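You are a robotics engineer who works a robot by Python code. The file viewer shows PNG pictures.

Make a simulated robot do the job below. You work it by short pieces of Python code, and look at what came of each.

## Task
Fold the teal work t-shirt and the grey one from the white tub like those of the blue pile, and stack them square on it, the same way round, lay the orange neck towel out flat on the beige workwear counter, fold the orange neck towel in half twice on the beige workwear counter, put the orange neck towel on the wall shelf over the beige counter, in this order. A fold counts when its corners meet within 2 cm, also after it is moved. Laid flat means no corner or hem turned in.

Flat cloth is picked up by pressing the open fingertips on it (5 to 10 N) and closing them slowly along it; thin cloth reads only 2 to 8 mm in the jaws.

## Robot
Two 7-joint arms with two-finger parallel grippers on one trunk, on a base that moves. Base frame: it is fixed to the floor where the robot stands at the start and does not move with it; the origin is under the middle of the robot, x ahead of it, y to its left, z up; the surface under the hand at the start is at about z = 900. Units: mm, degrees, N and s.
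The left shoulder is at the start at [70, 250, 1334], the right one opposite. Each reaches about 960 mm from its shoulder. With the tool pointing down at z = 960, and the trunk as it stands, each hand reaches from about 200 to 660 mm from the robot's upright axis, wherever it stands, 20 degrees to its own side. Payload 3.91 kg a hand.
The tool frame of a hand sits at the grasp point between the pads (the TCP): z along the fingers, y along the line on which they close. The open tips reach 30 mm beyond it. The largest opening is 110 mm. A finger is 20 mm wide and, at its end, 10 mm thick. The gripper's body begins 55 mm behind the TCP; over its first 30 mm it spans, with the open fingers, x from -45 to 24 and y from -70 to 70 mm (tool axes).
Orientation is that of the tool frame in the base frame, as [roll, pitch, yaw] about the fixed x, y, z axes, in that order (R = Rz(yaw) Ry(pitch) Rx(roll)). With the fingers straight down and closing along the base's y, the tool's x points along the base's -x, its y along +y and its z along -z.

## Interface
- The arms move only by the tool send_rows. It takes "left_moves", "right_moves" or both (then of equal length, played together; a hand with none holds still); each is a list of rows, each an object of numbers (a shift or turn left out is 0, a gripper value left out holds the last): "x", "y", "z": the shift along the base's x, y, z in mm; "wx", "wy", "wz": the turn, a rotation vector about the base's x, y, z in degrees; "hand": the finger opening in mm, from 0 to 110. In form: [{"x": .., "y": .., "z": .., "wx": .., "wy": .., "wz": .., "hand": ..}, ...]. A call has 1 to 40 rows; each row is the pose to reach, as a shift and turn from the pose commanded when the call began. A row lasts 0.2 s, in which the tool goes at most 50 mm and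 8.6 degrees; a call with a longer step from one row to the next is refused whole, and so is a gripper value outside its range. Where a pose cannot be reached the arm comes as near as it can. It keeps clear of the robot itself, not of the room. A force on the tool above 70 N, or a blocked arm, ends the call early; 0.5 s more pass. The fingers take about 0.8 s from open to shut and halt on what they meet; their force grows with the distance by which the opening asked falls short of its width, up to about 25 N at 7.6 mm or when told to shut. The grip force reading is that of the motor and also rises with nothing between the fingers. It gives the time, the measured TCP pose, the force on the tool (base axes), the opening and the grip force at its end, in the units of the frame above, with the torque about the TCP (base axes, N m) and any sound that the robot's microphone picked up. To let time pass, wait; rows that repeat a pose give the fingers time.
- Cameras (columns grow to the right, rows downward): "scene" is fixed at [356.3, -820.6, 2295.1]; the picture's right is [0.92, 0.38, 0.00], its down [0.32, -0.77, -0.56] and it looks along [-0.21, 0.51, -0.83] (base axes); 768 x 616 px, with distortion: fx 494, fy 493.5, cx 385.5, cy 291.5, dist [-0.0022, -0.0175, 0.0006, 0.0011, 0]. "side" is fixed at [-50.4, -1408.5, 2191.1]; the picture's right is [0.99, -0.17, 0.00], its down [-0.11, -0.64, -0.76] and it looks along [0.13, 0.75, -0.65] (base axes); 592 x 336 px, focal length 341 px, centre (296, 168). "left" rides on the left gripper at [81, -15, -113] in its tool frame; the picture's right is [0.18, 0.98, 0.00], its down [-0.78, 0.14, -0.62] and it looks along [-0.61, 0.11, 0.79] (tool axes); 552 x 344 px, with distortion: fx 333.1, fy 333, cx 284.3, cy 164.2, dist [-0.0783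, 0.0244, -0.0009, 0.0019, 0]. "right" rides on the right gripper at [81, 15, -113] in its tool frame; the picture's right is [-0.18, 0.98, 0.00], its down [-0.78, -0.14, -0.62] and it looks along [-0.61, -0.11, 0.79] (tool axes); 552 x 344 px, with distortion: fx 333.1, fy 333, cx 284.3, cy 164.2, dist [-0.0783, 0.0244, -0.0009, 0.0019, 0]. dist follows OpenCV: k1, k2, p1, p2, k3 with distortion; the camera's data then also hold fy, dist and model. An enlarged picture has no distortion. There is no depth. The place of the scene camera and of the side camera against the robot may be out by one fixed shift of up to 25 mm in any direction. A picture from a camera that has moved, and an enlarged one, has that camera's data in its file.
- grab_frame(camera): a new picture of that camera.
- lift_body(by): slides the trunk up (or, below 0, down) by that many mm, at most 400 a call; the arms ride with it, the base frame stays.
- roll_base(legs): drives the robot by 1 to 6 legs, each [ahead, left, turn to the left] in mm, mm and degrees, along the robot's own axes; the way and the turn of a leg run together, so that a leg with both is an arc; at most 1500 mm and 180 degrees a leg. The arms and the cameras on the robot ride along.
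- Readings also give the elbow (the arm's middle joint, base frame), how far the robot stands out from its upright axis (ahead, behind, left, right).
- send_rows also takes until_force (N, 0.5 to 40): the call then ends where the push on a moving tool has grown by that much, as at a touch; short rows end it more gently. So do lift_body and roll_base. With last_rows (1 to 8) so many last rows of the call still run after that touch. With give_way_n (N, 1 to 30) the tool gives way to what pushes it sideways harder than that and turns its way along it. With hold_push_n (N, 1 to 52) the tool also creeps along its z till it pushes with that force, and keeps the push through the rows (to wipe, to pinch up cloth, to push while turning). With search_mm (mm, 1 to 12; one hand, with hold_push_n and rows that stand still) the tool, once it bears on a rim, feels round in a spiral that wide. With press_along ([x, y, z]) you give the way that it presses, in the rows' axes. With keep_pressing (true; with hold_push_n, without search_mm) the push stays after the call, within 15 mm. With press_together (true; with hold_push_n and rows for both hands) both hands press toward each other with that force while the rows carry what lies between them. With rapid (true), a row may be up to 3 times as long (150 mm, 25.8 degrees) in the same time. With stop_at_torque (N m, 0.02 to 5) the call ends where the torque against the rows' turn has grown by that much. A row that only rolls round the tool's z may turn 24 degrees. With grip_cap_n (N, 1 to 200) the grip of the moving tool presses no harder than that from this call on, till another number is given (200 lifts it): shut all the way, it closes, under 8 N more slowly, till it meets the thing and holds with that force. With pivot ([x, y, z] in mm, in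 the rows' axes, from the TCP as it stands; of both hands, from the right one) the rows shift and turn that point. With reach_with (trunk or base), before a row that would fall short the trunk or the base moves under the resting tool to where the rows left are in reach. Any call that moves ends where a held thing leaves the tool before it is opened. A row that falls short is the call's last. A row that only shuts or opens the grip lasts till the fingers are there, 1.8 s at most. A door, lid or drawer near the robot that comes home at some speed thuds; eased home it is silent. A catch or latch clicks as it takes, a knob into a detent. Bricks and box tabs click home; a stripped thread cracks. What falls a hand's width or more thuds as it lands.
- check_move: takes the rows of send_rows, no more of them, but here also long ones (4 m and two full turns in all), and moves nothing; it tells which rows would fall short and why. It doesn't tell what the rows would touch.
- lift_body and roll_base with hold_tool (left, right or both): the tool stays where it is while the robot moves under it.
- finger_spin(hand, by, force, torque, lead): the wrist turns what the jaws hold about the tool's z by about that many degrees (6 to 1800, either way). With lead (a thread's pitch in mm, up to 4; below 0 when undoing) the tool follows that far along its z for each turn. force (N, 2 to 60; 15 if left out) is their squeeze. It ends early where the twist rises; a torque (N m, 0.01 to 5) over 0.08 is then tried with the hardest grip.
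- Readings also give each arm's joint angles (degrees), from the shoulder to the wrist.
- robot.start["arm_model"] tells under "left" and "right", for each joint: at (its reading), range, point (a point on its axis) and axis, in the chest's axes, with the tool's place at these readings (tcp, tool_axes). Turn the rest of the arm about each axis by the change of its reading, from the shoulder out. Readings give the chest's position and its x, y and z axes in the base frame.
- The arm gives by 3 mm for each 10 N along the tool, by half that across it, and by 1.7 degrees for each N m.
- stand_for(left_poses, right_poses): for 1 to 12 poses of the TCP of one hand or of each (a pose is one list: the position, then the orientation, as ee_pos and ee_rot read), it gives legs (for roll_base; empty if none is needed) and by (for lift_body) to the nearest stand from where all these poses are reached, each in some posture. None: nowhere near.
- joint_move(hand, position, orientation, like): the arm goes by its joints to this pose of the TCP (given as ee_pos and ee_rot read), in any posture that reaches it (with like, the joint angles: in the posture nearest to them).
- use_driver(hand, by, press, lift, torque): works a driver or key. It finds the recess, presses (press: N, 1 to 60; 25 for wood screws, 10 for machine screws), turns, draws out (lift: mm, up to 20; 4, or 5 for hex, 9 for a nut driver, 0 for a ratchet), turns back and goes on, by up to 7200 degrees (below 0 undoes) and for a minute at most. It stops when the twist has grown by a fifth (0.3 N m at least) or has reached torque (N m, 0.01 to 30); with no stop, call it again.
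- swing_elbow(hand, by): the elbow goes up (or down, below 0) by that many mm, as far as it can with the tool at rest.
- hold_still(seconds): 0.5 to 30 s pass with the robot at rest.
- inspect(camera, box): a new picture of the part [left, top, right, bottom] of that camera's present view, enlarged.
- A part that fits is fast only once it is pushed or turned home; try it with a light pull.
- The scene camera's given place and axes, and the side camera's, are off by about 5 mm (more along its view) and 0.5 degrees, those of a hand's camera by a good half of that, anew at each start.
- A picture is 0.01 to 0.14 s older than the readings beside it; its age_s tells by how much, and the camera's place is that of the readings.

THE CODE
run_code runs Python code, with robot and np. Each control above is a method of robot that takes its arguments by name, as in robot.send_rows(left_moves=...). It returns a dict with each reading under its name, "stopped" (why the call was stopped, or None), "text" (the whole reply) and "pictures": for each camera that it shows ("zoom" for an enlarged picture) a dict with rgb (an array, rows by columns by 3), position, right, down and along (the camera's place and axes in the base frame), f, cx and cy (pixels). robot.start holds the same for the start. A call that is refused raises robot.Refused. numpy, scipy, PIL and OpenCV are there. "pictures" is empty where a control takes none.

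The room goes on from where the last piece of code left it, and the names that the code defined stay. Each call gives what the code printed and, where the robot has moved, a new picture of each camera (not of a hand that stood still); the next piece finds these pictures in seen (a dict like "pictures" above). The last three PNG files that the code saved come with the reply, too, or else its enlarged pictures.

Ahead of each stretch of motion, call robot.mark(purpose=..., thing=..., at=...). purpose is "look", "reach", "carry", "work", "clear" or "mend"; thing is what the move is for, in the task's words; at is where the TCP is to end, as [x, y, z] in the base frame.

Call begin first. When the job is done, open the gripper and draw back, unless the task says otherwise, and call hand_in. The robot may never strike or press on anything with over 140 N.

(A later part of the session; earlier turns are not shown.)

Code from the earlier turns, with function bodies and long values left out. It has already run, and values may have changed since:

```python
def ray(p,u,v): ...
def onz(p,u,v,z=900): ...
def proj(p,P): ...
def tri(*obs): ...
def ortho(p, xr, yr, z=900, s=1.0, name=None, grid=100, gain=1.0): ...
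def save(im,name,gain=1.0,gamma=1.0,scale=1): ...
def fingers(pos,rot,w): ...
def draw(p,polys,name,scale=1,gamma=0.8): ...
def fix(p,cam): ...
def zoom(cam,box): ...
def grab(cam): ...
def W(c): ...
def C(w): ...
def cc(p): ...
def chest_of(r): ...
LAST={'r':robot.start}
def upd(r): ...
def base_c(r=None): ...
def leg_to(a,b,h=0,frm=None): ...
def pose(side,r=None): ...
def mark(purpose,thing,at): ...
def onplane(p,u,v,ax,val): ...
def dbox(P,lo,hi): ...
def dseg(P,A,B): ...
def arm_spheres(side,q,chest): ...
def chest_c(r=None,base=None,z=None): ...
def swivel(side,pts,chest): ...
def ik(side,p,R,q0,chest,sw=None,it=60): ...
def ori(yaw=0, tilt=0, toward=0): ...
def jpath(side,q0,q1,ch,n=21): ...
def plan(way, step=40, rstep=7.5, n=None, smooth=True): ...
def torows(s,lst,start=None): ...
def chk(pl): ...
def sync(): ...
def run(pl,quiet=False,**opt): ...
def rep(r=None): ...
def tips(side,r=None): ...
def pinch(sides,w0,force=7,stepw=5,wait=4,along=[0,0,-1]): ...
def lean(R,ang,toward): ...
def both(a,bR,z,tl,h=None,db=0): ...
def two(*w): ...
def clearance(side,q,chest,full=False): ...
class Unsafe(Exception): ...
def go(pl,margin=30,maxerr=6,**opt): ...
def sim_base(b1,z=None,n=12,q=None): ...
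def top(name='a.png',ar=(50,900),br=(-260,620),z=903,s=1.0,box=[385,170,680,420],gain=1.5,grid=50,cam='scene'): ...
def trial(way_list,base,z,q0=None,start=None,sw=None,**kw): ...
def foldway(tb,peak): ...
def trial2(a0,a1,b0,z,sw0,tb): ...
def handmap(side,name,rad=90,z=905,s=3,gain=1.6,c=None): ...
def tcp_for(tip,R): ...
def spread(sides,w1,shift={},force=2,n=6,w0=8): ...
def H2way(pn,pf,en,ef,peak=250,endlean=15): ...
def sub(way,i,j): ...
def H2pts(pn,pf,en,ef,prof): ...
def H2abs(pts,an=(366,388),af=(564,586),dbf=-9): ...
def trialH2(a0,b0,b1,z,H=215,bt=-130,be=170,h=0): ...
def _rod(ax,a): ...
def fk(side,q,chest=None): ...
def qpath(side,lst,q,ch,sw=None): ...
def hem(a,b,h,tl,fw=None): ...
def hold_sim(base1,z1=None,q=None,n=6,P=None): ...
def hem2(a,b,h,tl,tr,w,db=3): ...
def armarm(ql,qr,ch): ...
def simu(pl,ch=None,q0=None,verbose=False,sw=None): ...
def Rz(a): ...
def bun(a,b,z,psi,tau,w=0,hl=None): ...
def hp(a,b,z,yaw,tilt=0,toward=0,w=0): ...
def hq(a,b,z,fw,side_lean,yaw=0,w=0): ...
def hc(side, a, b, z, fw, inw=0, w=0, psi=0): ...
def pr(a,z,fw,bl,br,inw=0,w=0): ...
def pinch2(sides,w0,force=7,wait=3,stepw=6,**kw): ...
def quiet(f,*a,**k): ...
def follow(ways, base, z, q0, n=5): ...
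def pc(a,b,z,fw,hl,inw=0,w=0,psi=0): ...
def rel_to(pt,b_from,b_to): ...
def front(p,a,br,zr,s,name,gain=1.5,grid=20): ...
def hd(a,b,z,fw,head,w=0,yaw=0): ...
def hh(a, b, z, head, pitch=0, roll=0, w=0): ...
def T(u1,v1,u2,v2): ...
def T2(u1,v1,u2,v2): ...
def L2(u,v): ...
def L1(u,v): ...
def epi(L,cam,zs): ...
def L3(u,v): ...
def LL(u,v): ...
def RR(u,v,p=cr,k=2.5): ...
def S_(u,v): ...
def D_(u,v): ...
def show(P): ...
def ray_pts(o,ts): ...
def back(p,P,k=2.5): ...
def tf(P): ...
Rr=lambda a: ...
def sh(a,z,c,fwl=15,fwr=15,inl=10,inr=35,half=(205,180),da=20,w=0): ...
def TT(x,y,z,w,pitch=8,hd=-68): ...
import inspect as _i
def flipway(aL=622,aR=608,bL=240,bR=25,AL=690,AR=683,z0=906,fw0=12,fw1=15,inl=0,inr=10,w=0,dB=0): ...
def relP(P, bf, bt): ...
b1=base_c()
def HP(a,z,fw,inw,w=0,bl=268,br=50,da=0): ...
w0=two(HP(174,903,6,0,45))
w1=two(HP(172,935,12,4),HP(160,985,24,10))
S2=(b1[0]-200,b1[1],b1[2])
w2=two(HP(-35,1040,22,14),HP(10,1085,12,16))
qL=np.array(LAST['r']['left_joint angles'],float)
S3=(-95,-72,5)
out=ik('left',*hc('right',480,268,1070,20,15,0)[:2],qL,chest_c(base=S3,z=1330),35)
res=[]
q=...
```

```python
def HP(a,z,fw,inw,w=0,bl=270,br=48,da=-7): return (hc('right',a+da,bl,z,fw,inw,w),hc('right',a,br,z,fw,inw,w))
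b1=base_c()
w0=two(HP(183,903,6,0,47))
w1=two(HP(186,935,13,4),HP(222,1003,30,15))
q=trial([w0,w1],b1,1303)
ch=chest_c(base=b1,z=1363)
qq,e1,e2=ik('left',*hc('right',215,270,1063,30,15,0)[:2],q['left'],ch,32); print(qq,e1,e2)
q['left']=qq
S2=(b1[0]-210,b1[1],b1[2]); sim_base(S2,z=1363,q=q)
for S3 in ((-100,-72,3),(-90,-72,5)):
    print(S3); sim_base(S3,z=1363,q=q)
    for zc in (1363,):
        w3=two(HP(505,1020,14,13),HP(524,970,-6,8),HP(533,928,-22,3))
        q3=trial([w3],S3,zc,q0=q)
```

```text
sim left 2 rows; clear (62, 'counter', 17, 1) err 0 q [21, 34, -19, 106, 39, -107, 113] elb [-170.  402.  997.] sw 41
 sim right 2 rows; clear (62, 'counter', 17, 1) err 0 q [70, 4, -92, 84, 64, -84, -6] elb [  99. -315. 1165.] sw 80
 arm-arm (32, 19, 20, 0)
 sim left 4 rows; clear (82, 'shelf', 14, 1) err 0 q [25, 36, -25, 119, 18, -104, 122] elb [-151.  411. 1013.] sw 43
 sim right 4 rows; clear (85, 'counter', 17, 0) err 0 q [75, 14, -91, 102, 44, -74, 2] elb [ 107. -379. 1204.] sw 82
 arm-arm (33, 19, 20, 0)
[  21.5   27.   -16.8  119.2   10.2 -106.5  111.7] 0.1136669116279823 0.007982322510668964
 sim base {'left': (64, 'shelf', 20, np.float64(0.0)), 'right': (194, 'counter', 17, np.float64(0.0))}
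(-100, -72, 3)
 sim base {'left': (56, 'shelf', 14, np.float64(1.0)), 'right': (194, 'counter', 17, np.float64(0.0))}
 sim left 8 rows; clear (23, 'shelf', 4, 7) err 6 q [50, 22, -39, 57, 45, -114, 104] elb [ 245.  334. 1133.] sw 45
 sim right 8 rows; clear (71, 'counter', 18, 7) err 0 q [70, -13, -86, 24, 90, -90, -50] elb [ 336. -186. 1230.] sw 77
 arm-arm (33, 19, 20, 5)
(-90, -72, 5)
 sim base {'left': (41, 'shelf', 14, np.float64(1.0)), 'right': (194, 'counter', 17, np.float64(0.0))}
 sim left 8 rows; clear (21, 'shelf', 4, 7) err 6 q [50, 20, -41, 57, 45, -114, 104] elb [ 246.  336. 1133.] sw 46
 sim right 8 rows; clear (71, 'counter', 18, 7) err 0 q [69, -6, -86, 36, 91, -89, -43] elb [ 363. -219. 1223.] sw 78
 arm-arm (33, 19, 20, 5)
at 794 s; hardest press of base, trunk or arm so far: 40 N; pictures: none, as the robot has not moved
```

```python
mark('reach','grey t-shirt',(176,270,902))
r=go(plan(two(HP(183,917,6,0,47)),step=20),margin=28)
r=go(plan(two(HP(183,899,6,0,47)),n=4),margin=28,until_force=3)
r=pinch2(['left','right'],47,force=7,wait=2,grip_cap_n=30)
save(grab('left')['rgb'],'l.png',scale=2,gain=2)
save(grab('right')['rgb'],'r.png',scale=2,gain=1.3)
```

```text
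sim left 2 rows; clear (76, 'counter', 17, 1) err 0 q [22, 34, -19, 108, 39, -109, 114] elb [-164.  404.  998.] sw 41
 sim right 2 rows; clear (76, 'counter', 17, 1) err 0 q [71, 5, -92, 86, 65, -85, -5] elb [ 109. -317. 1171.] sw 80
 arm-arm (32, 19, 20, 0)
t 794.7 stopped: None | base [-356.4  -75.     2.5] chest z 1302.7
  left tcp [172.5 270.1 947. ] z [0.11, -0.0, -0.99] y [-0.99, -0.0, -0.11] F [-0.4  0.6  0.5] w 47.7 g 0.0 elb [-165.  432. 1023.] q [24, 39, -25, 109, 45, -105, 119] sw 48 clr 78 counter
  right tcp [179.6  47.7 946.8] z [0.1, 0.0, -0.99] y [-0.99, 0.0, -0.1] F [-0.9  0.2  0.2] w 45.1 g 0.1 elb [ 108. -321. 1171.] q [71, 6, -92, 87, 65, -85, -4] sw 80 clr 78 counter
  extra {'hardest press of base, trunk or arm so far': '40 N', 'stops so far': 1}
 sim left 4 rows; clear (58, 'counter', 17, 3) err 0 q [23, 39, -26, 107, 43, -103, 118] elb [-166.  431. 1018.] sw 48
 sim right 4 rows; clear (58, 'counter', 17, 3) err 0 q [70, 5, -92, 85, 64, -84, -5] elb [ 106. -316. 1163.] sw 80
 arm-arm (34, 19, 20, 2)
t 796.2 stopped: stopped in row 4 (right hand): the force on the tool changed by as much as was asked; the commanded pose now lies on the row's line, as far along as the tool got | base [-356.5  -75.     2.5] chest z 1302.7
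  left tcp [172.9 270.  934.3] z [0.11, -0.0, -0.99] y [-0.99, -0.0, -0.11] F [-0.3  0.4  0.7] w 47.7 g 0.0 elb [-167.  430. 1020.] q [23, 39, -25, 108, 44, -103, 119] sw 48 clr 66 counter
  right tcp [179.4  47.5 935.5] z [0.1, 0.0, -0.99] y [-0.99, -0.0, -0.1] F [-0.5  0.5  1.4] w 45.1 g 0.3 elb [ 106. -319. 1165.] q [70, 5, -92, 86, 64, -84, -4] sw 79 clr 67 counter
  extra {'hardest press of base, trunk or arm so far': '40 N', 'stops so far': 1, 'stopped in row 4 (right hand)': "the force on the tool changed by as much as was asked; the commanded pose now lies on the row's line, as far along as the tool got"}
t 803.9 stopped: None | base [-356.5  -75.     2.5] chest z 1302.9
  left tcp [173.  269.9 932.6] z [0.11, -0.0, -0.99] y [-0.99, 0.0, -0.11] F [0.  0.  7.1] w 6.7 g 9.1 elb [-168.  430. 1019.] q [23, 39, -25, 107, 44, -103, 118] sw 48 clr 64 counter
  right tcp [179.7  47.4 935.6] z [0.11, 0.0, -0.99] y [-0.99, -0.0, -0.11] F [-0.8  0.5  6.9] w 7.8 g 12.4 elb [ 105. -319. 1165.] q [70, 5, -92, 86, 64, -84, -5] sw 79 clr 67 counter
  extra {'left_mean force': [0.08, 0.1, 6.68], 'right_mean force': [-0.43, 0.4, 6.79], 'hardest press of base, trunk or arm so far': '40 N', 'stops so far': 1}
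at 804 s; hardest press of base, trunk or arm so far: 40 N; pictures: scene, right, left, side, l.png, r.png
```

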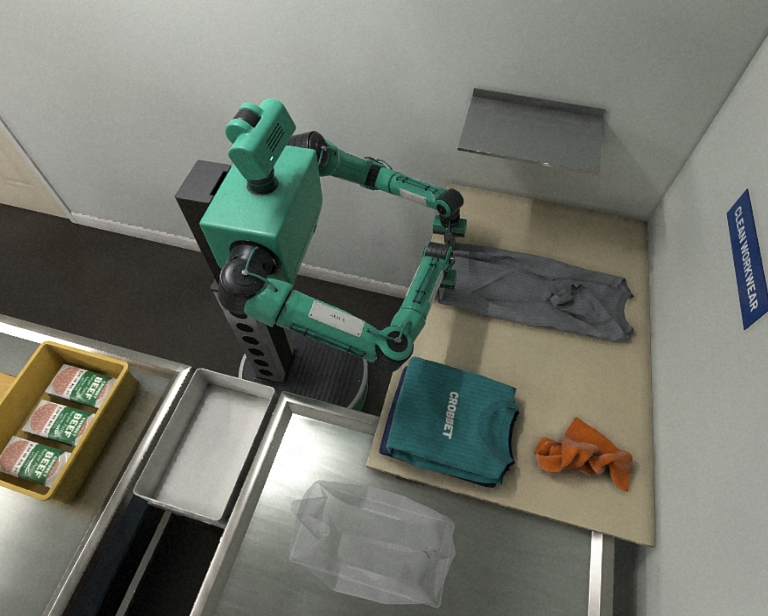

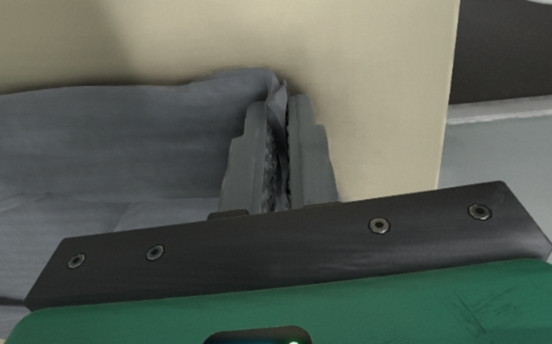

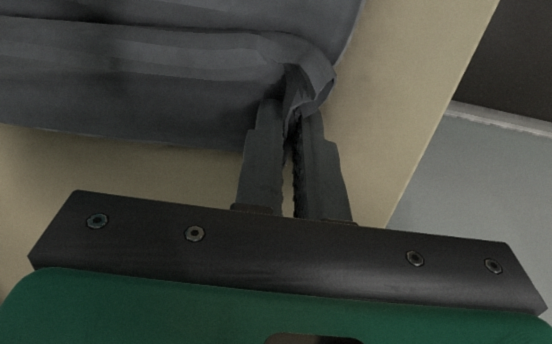

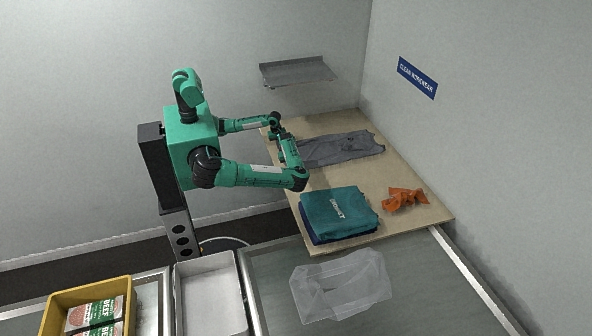

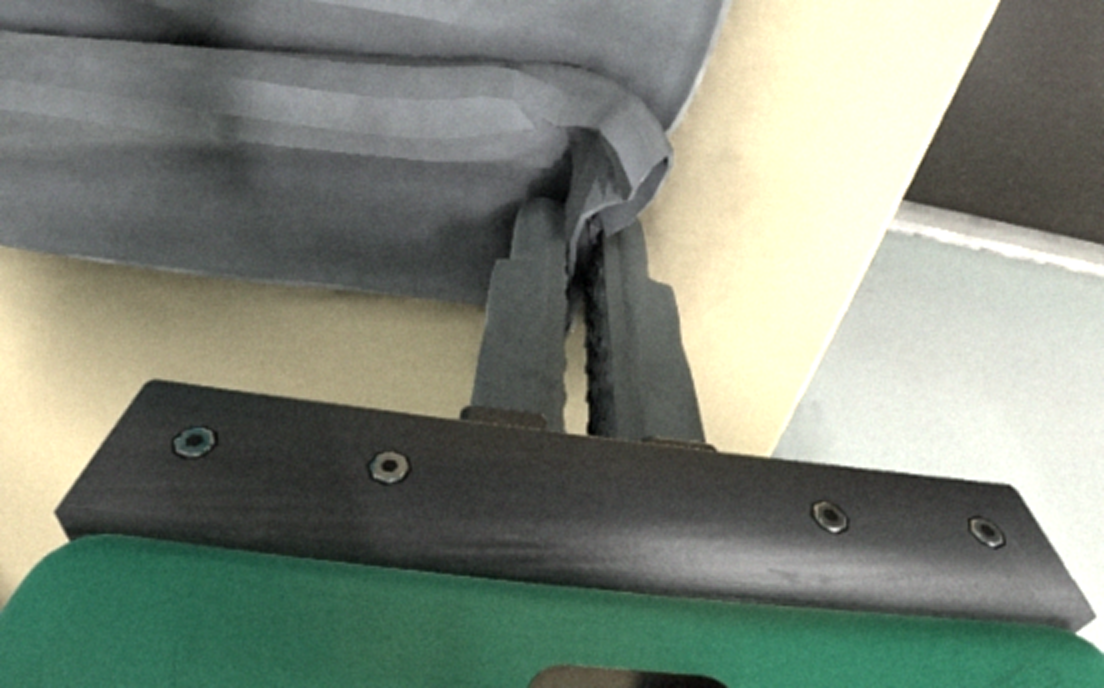

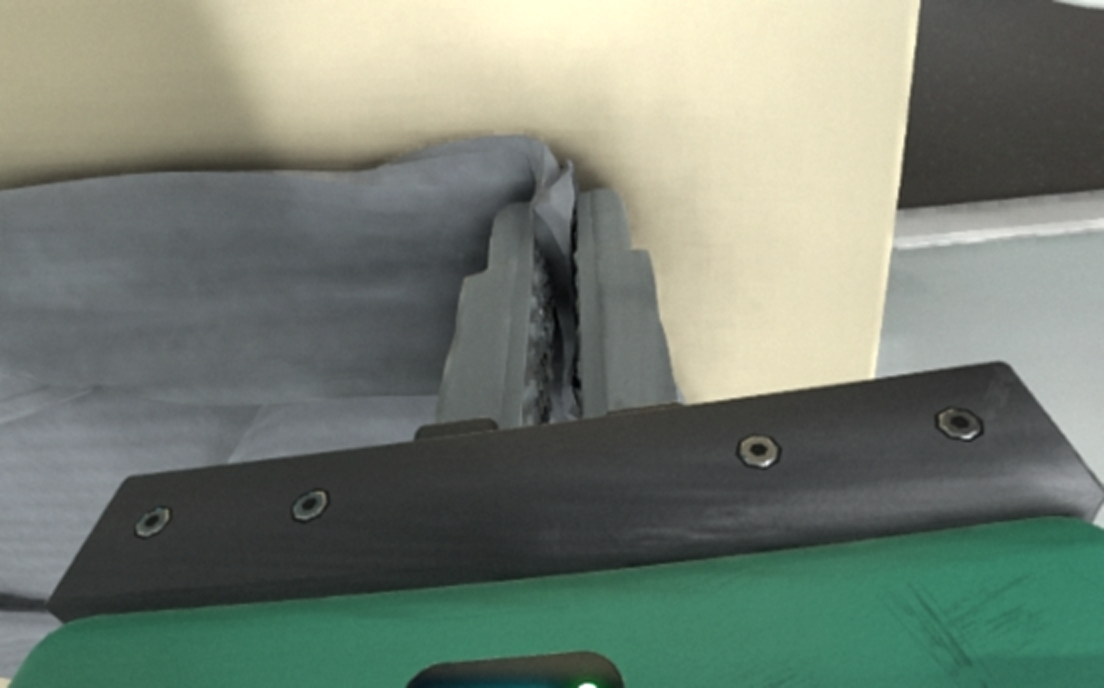

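```python
mark('work','grey t-shirt',(530,160,928))
r=upd(robot.send_rows(left_moves=[{'z':6,'hand':0}]*2,right_moves=[{'z':6,'hand':0}]*2,grip_cap_n=20)); sync(); rep()
w1=two(HP(186,935,13,4),HP(222,1003,30,15))
r=go(plan(w1,step=22),margin=28)
save(grab('left')['rgb'],'l.png',scale=2,gain=2)
save(grab('right')['rgb'],'r.png',scale=2,gain=1.3)
p=zoom('side',[265,110,390,185]); save(p['rgb'],'s.png',gain=1.6,scale=2)
```

```text
t 804.9 stopped: None | base [-356.4  -75.     2.5] chest z 1302.7
  left tcp [172.8 269.5 936.2] z [0.1, -0.0, -0.99] y [-0.99, 0.0, -0.1] F [-0.   0.4  0.9] w 5.2 g 19.7 elb [-166.  430. 1020.] q [23, 39, -25, 108, 44, -104, 118] sw 48 clr 67 counter
  right tcp [179.6  47.7 938.5] z [0.11, 0.0, -0.99] y [-0.99, -0.0, -0.11] F [-0.2  0.3  1.3] w 5.5 g 23.8 elb [ 106. -320. 1166.] q [70, 5, -92, 87, 64, -85, -4] sw 79 clr 69 counter
  extra {'hardest press of base, trunk or arm so far': '40 N', 'stops so far': 1}
 sim left 5 rows; clear (82, 'counter', 17, 0) err 0 q [28, 40, -31, 120, 22, -103, 127] elb [-144.  436. 1034.] sw 49
 sim right 5 rows; clear (82, 'counter', 17, 0) err 0 q [75, 14, -91, 104, 44, -75, 3] elb [ 113. -379. 1201.] sw 82
 arm-arm (33, 19, 20, 0)
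t 806.6 stopped: None | base [-356.5  -75.     2.5] chest z 1303.2
  left tcp [ 200.2  262.8 1028.3] z [0.48, 0.26, -0.84] y [-0.87, -0.0, -0.5] F [-0.4  0.2  0.3] w 5.2 g 20.2 elb [-147.  435. 1036.] q [28, 40, -30, 120, 22, -103, 127] sw 49 clr 89 shelf
  right tcp [ 207.4   40.2 1028. ] z [0.48, 0.26, -0.84] y [-0.87, 0.0, -0.5] F [-0.4 -0.2  0.7] w 5.2 g 23.2 elb [ 112. -381. 1198.] q [74, 14, -90, 104, 44, -76, 3] sw 81 clr 136 counter
  extra {'hardest press of base, trunk or arm so far': '40 N', 'stops so far': 1}
at 810 s; hardest press of base, trunk or arm so far: 40 N; pictures: scene, right, left, side, l.png, r.png, s.png
```

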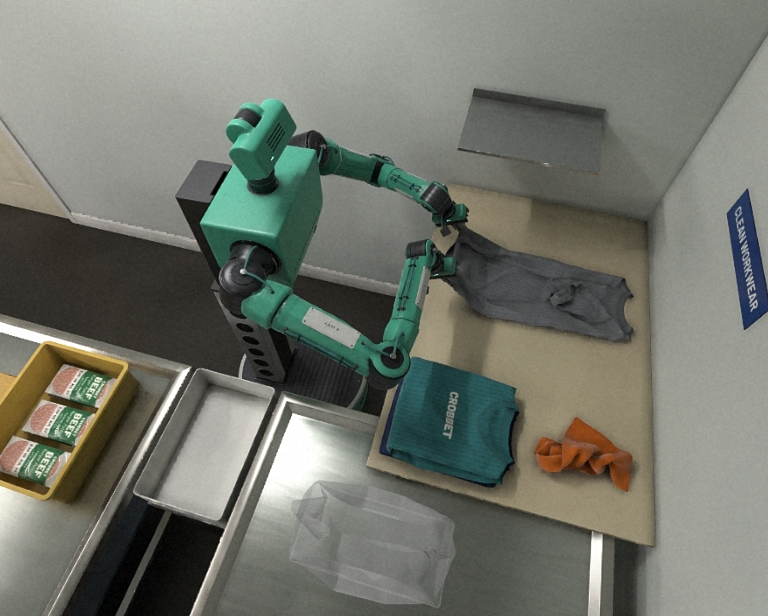

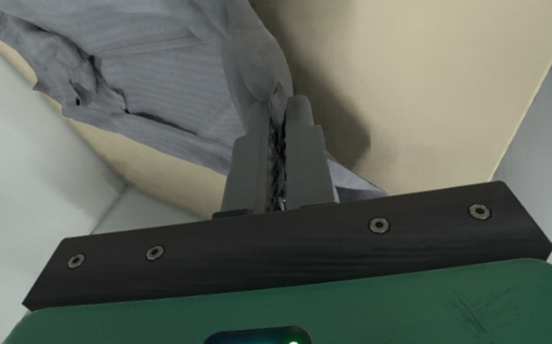

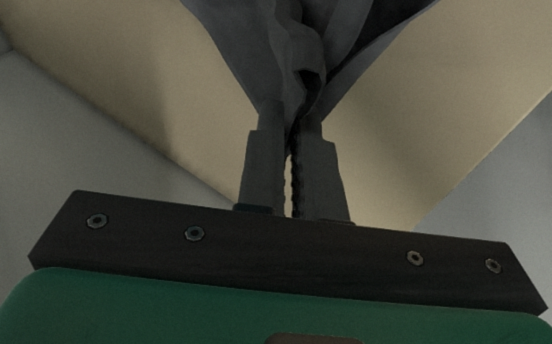

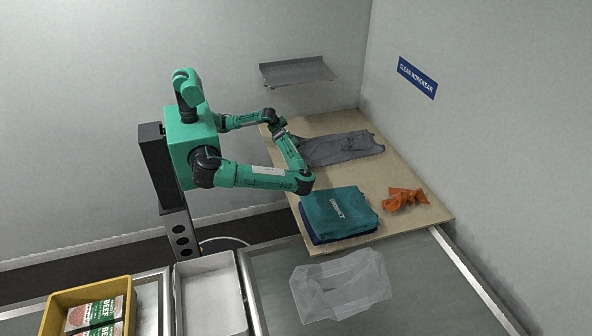

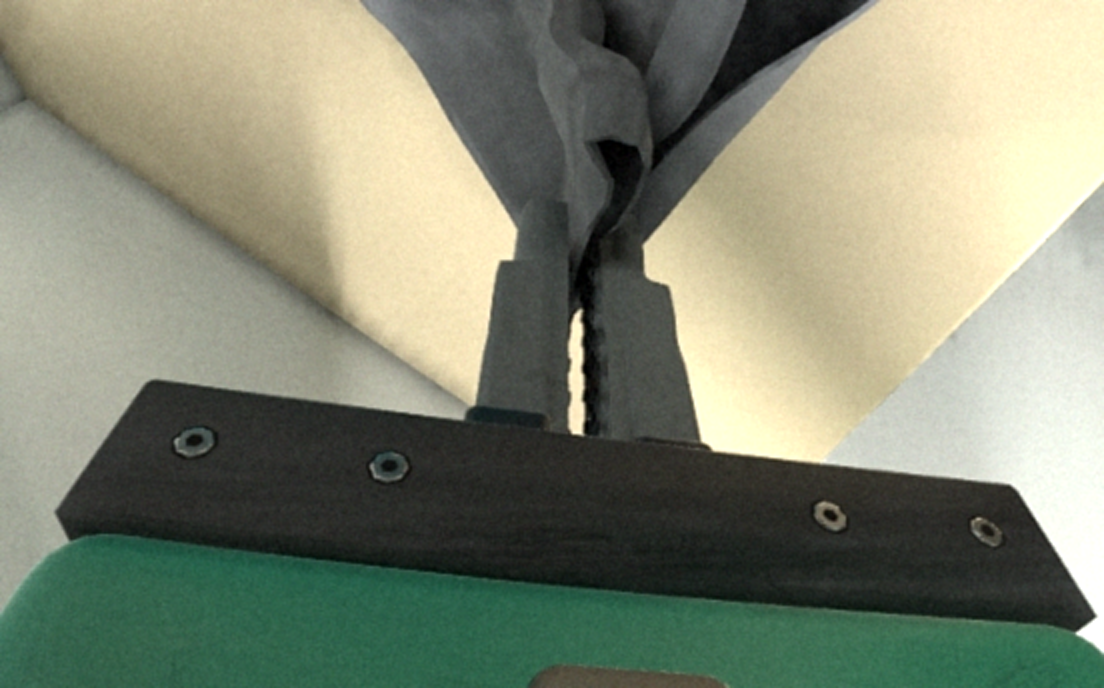

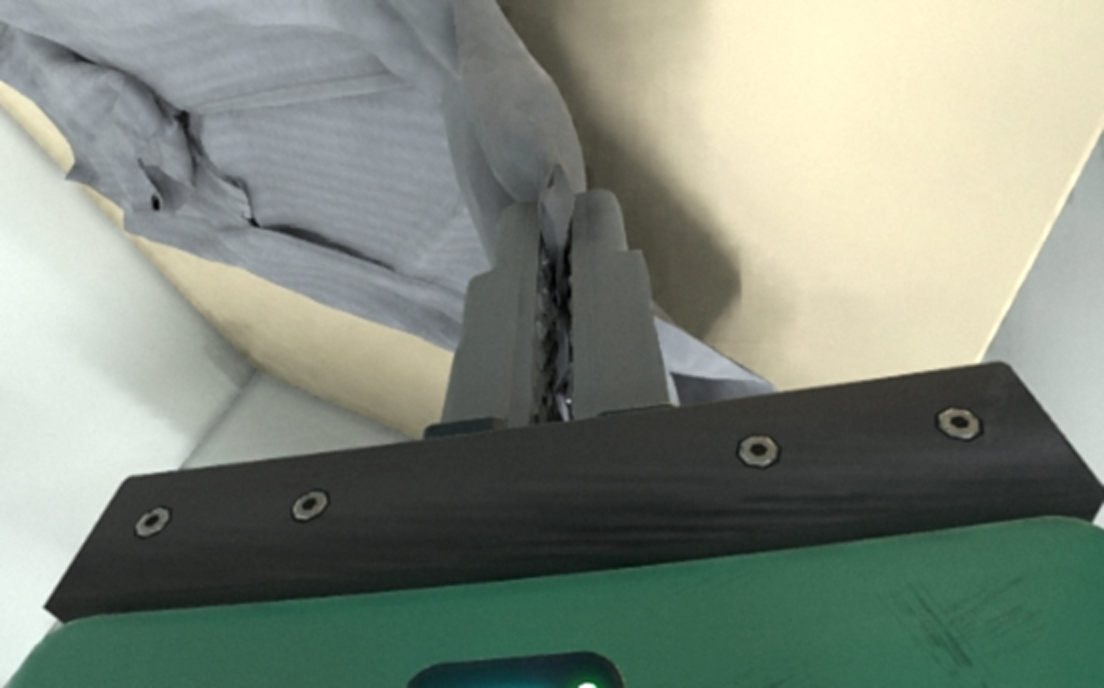

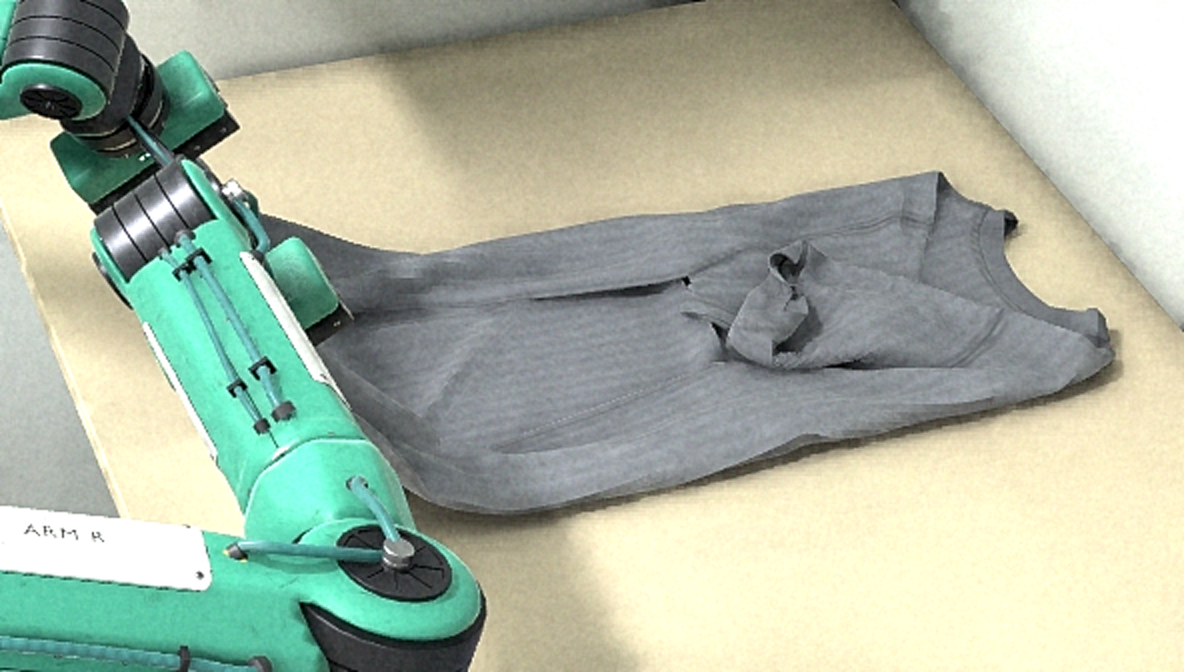

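```python
p=zoom('scene',[415,205,515,305]); save(p['rgb'],'s.png',gain=1.7,scale=1.5)
p=zoom('left',[230,0,470,150]); save(p['rgb'],'l.png',gain=2.6,scale=2)
```

```text
at 815 s; hardest press of base, trunk or arm so far: 40 N; pictures: s.png, l.png
```

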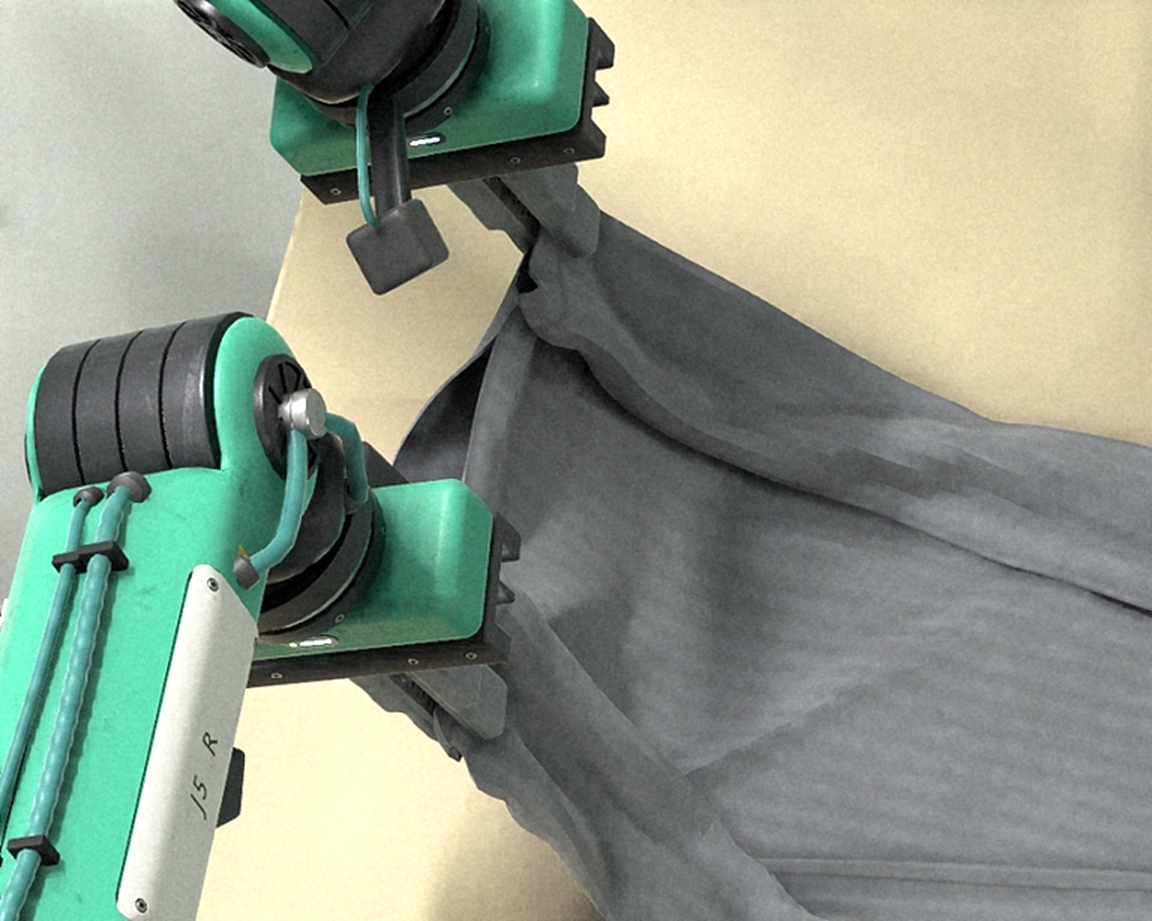

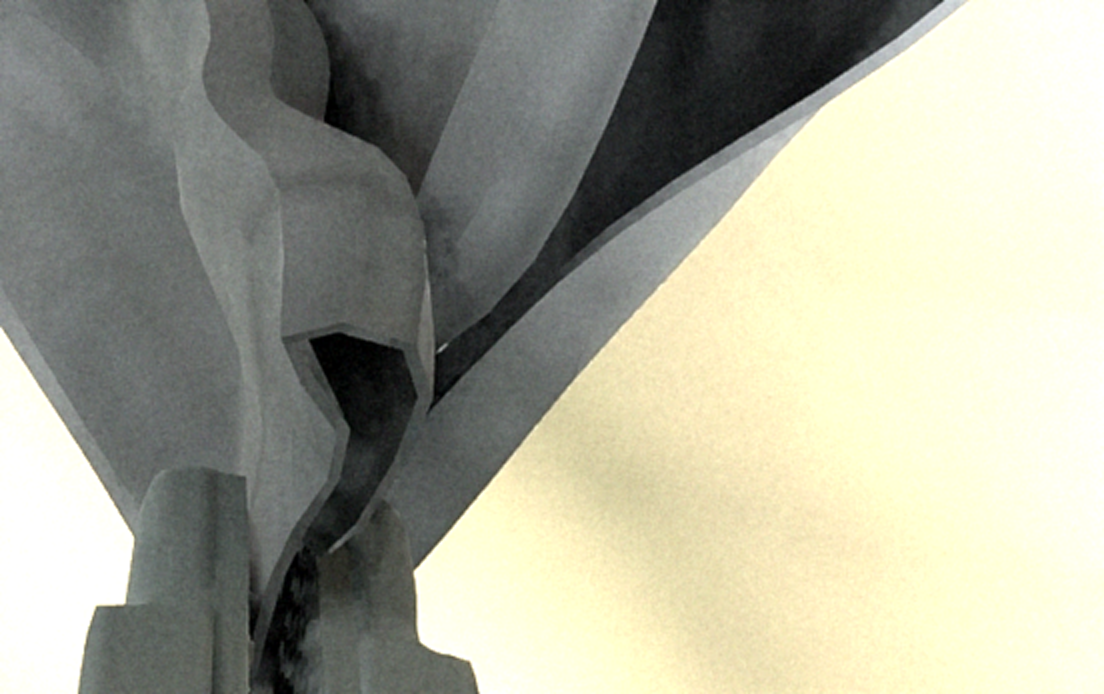

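```python
r=go(plan(two(HP(222,1003,30,15,bl=277,br=42))),margin=28)
r=upd(robot.lift_body(by=55)); sync(); rep()
r=upd(robot.swing_elbow(hand='left',by=-70)); sync(); rep()
b1=base_c(); S2=(b1[0]-205,b1[1],b1[2]); c=sim_base(S2)
if c>30:
    r=upd(robot.roll_base(legs=[leg_to(*S2)])); sync(); rep()
print(tips('left'),tips('right'))
top('s1.png',(-50,750),(-200,500),905,1.35,[330,170,660,410])
p=zoom('side',[225,95,370,185]); save(p['rgb'],'s.png',gain=1.6,scale=2)
```

```text
sim left 1 rows; clear (84, 'shelf', 14, 0) err 0 q [28, 41, -30, 120, 22, -102, 127] elb [-148.  440. 1036.] sw 49
 sim right 1 rows; clear (134, 'counter', 17, 0) err 0 q [74, 15, -91, 104, 44, -75, 2] elb [ 111. -385. 1198.] sw 81
 arm-arm (51, 19, 20, 0)
t 817.2 stopped: None | base [-356.5  -75.1    2.5] chest z 1303.2
  left tcp [ 200.9  268.5 1028.1] z [0.48, 0.26, -0.84] y [-0.86, -0.0, -0.5] F [-0.4  0.   0.4] w 5.2 g 19.8 elb [-151.  439. 1037.] q [27, 41, -30, 120, 22, -102, 127] sw 49 clr 85 shelf
  right tcp [ 207.3   34.5 1027.9] z [0.48, 0.26, -0.84] y [-0.86, -0.0, -0.5] F [-0.9  0.2  0.5] w 5.2 g 23.3 elb [ 110. -387. 1198.] q [74, 15, -90, 105, 43, -76, 3] sw 81 clr 135 counter
  extra {'hardest press of base, trunk or arm so far': '40 N', 'stops so far': 1}
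t 818.8 stopped: None | base [-356.5  -75.1    2.5] chest z 1358.2
  left tcp [ 200.9  269.2 1082. ] z [0.48, 0.26, -0.84] y [-0.86, -0.0, -0.5] F [0.  0.3 0.3] w 5.2 g 20.3 elb [-152.  440. 1092.] q [27, 41, -30, 120, 22, -102, 127] sw 50 clr 64 shelf
  right tcp [ 208.    34.5 1082.2] z [0.48, 0.26, -0.84] y [-0.87, -0.0, -0.5] F [-0.3  0.5  0.5] w 5.2 g 23.5 elb [ 111. -387. 1256.] q [75, 15, -91, 105, 44, -75, 3] sw 82 clr 189 counter
  extra {'hardest press of base, trunk or arm so far': '40 N', 'stops so far': 1}
t 820.3 stopped: None | base [-356.5  -75.     2.5] chest z 1358.2
  left tcp [ 201.   269.6 1082.5] z [0.48, 0.26, -0.84] y [-0.87, -0.0, -0.5] F [-0.2  0.3  0.3] w 5.2 g 19.7 elb [-161.  358. 1027.] q [20, 26, -15, 120, 9, -107, 110] sw 31 clr 64 shelf
  right tcp [ 208.    34.2 1083. ] z [0.48, 0.26, -0.84] y [-0.87, -0.0, -0.5] F [-0.8  0.5  0.5] w 5.2 g 23.3 elb [ 111. -388. 1256.] q [75, 15, -91, 105, 44, -75, 3] sw 82 clr 190 counter
  extra {'hardest press of base, trunk or arm so far': '40 N', 'stops so far': 1}
 sim base {'left': (66, 'shelf', 20, np.float64(0.0)), 'right': (190, 'counter', 17, np.float64(0.0))}
t 822.9 stopped: None | base [-552.   -76.     2.9] chest z 1358.3
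  left tcp [   0.2  268.1 1082.6] z [0.48, 0.26, -0.84] y [-0.87, -0.0, -0.5] F [-0.1  0.2  0.1] w 5.2 g 20.2 elb [-363.  356. 1027.] q [20, 26, -15, 120, 9, -107, 110] sw 31 clr 156 shelf
  right tcp [   7.6   33.  1082.9] z [0.48, 0.26, -0.84] y [-0.87, -0.0, -0.5] F [-0.3  0.4  0.2] w 5.2 g 23.1 elb [ -90. -389. 1256.] q [75, 15, -91, 105, 44, -75, 3] sw 82 clr 246 counter
  extra {'hardest press of base, trunk or arm so far': '40 N', 'stops so far': 1}
[  14.7  276.  1057.5] [  22.1   40.9 1057.8]
at 823 s; hardest press of base, trunk or arm so far: 40 N; pictures: scene, right, left, side, s1.png, s.png
```

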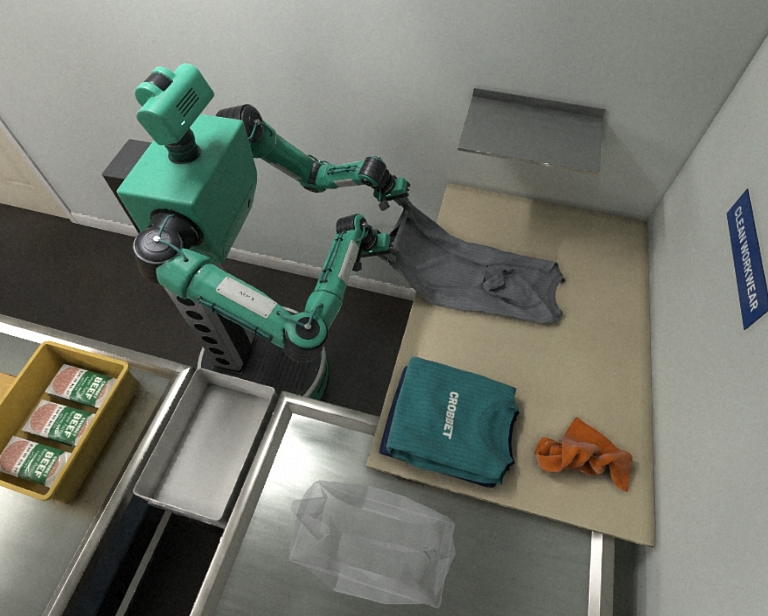

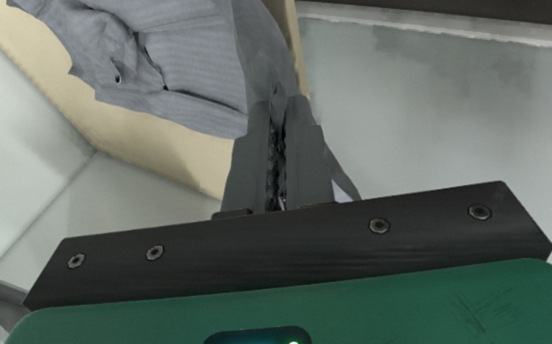

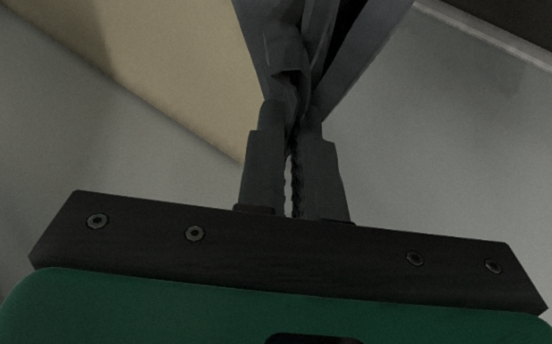

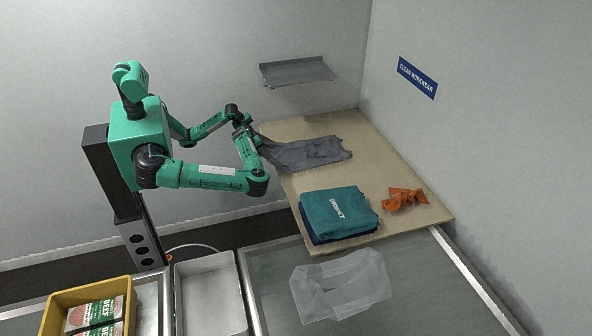

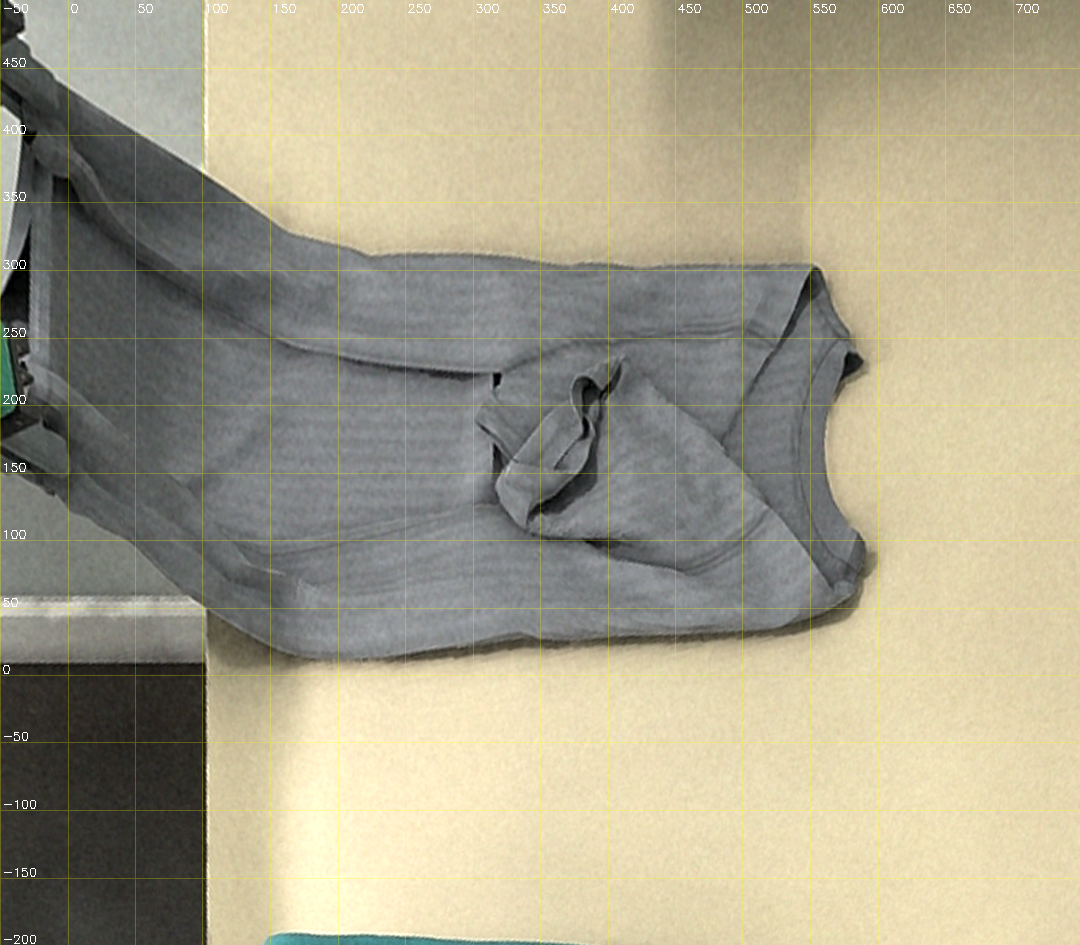

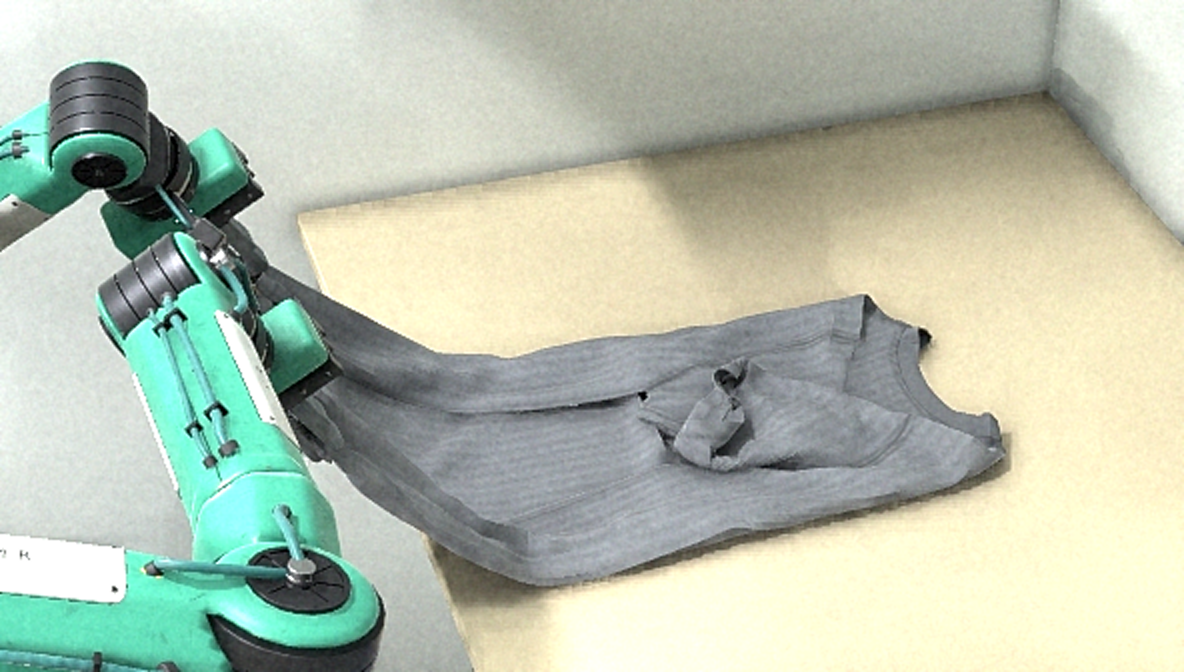

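```python
S3=(-118,-72,3); c=sim_base(S3)
if c>35:
    r=upd(robot.roll_base(legs=[leg_to(*S3)])); sync(); rep()
print(tips('left'),tips('right'))
top('s1.png',(50,750),(-200,500),905,1.35,[370,170,660,410])
p=zoom('side',[265,95,380,185]); save(p['rgb'],'s.png',gain=1.6,scale=2)
save(grab('left')['rgb'],'l.png',scale=2,gain=2)
```

```text
sim base {'left': (55, 'shelf', 14, np.float64(1.0)), 'right': (190, 'counter', 17, np.float64(0.55))}
t 826.0 stopped: None | base [-128.9  -69.8    3.2] chest z 1358.2
  left tcp [ 427.   275.3 1082.2] z [0.48, 0.26, -0.84] y [-0.87, -0.01, -0.5] F [0.1 0.5 0.3] w 5.2 g 20.3 elb [  62.  362. 1027.] q [20, 26, -15, 121, 9, -107, 110] sw 31 clr 53 shelf
  right tcp [ 435.2   40.5 1082.4] z [0.48, 0.26, -0.84] y [-0.87, -0.01, -0.5] F [-0.4  0.6  0.3] w 5.2 g 23.8 elb [ 339. -382. 1256.] q [75, 15, -91, 105, 44, -76, 3] sw 82 clr 189 counter
  extra {'hardest press of base, trunk or arm so far': '40 N', 'stops so far': 1}
[ 441.4  283.3 1057.1] [ 449.6   48.4 1057.3]
at 827 s; hardest press of base, trunk or arm so far: 40 N; pictures: scene, right, left, side, s1.png, s.png, l.png
```

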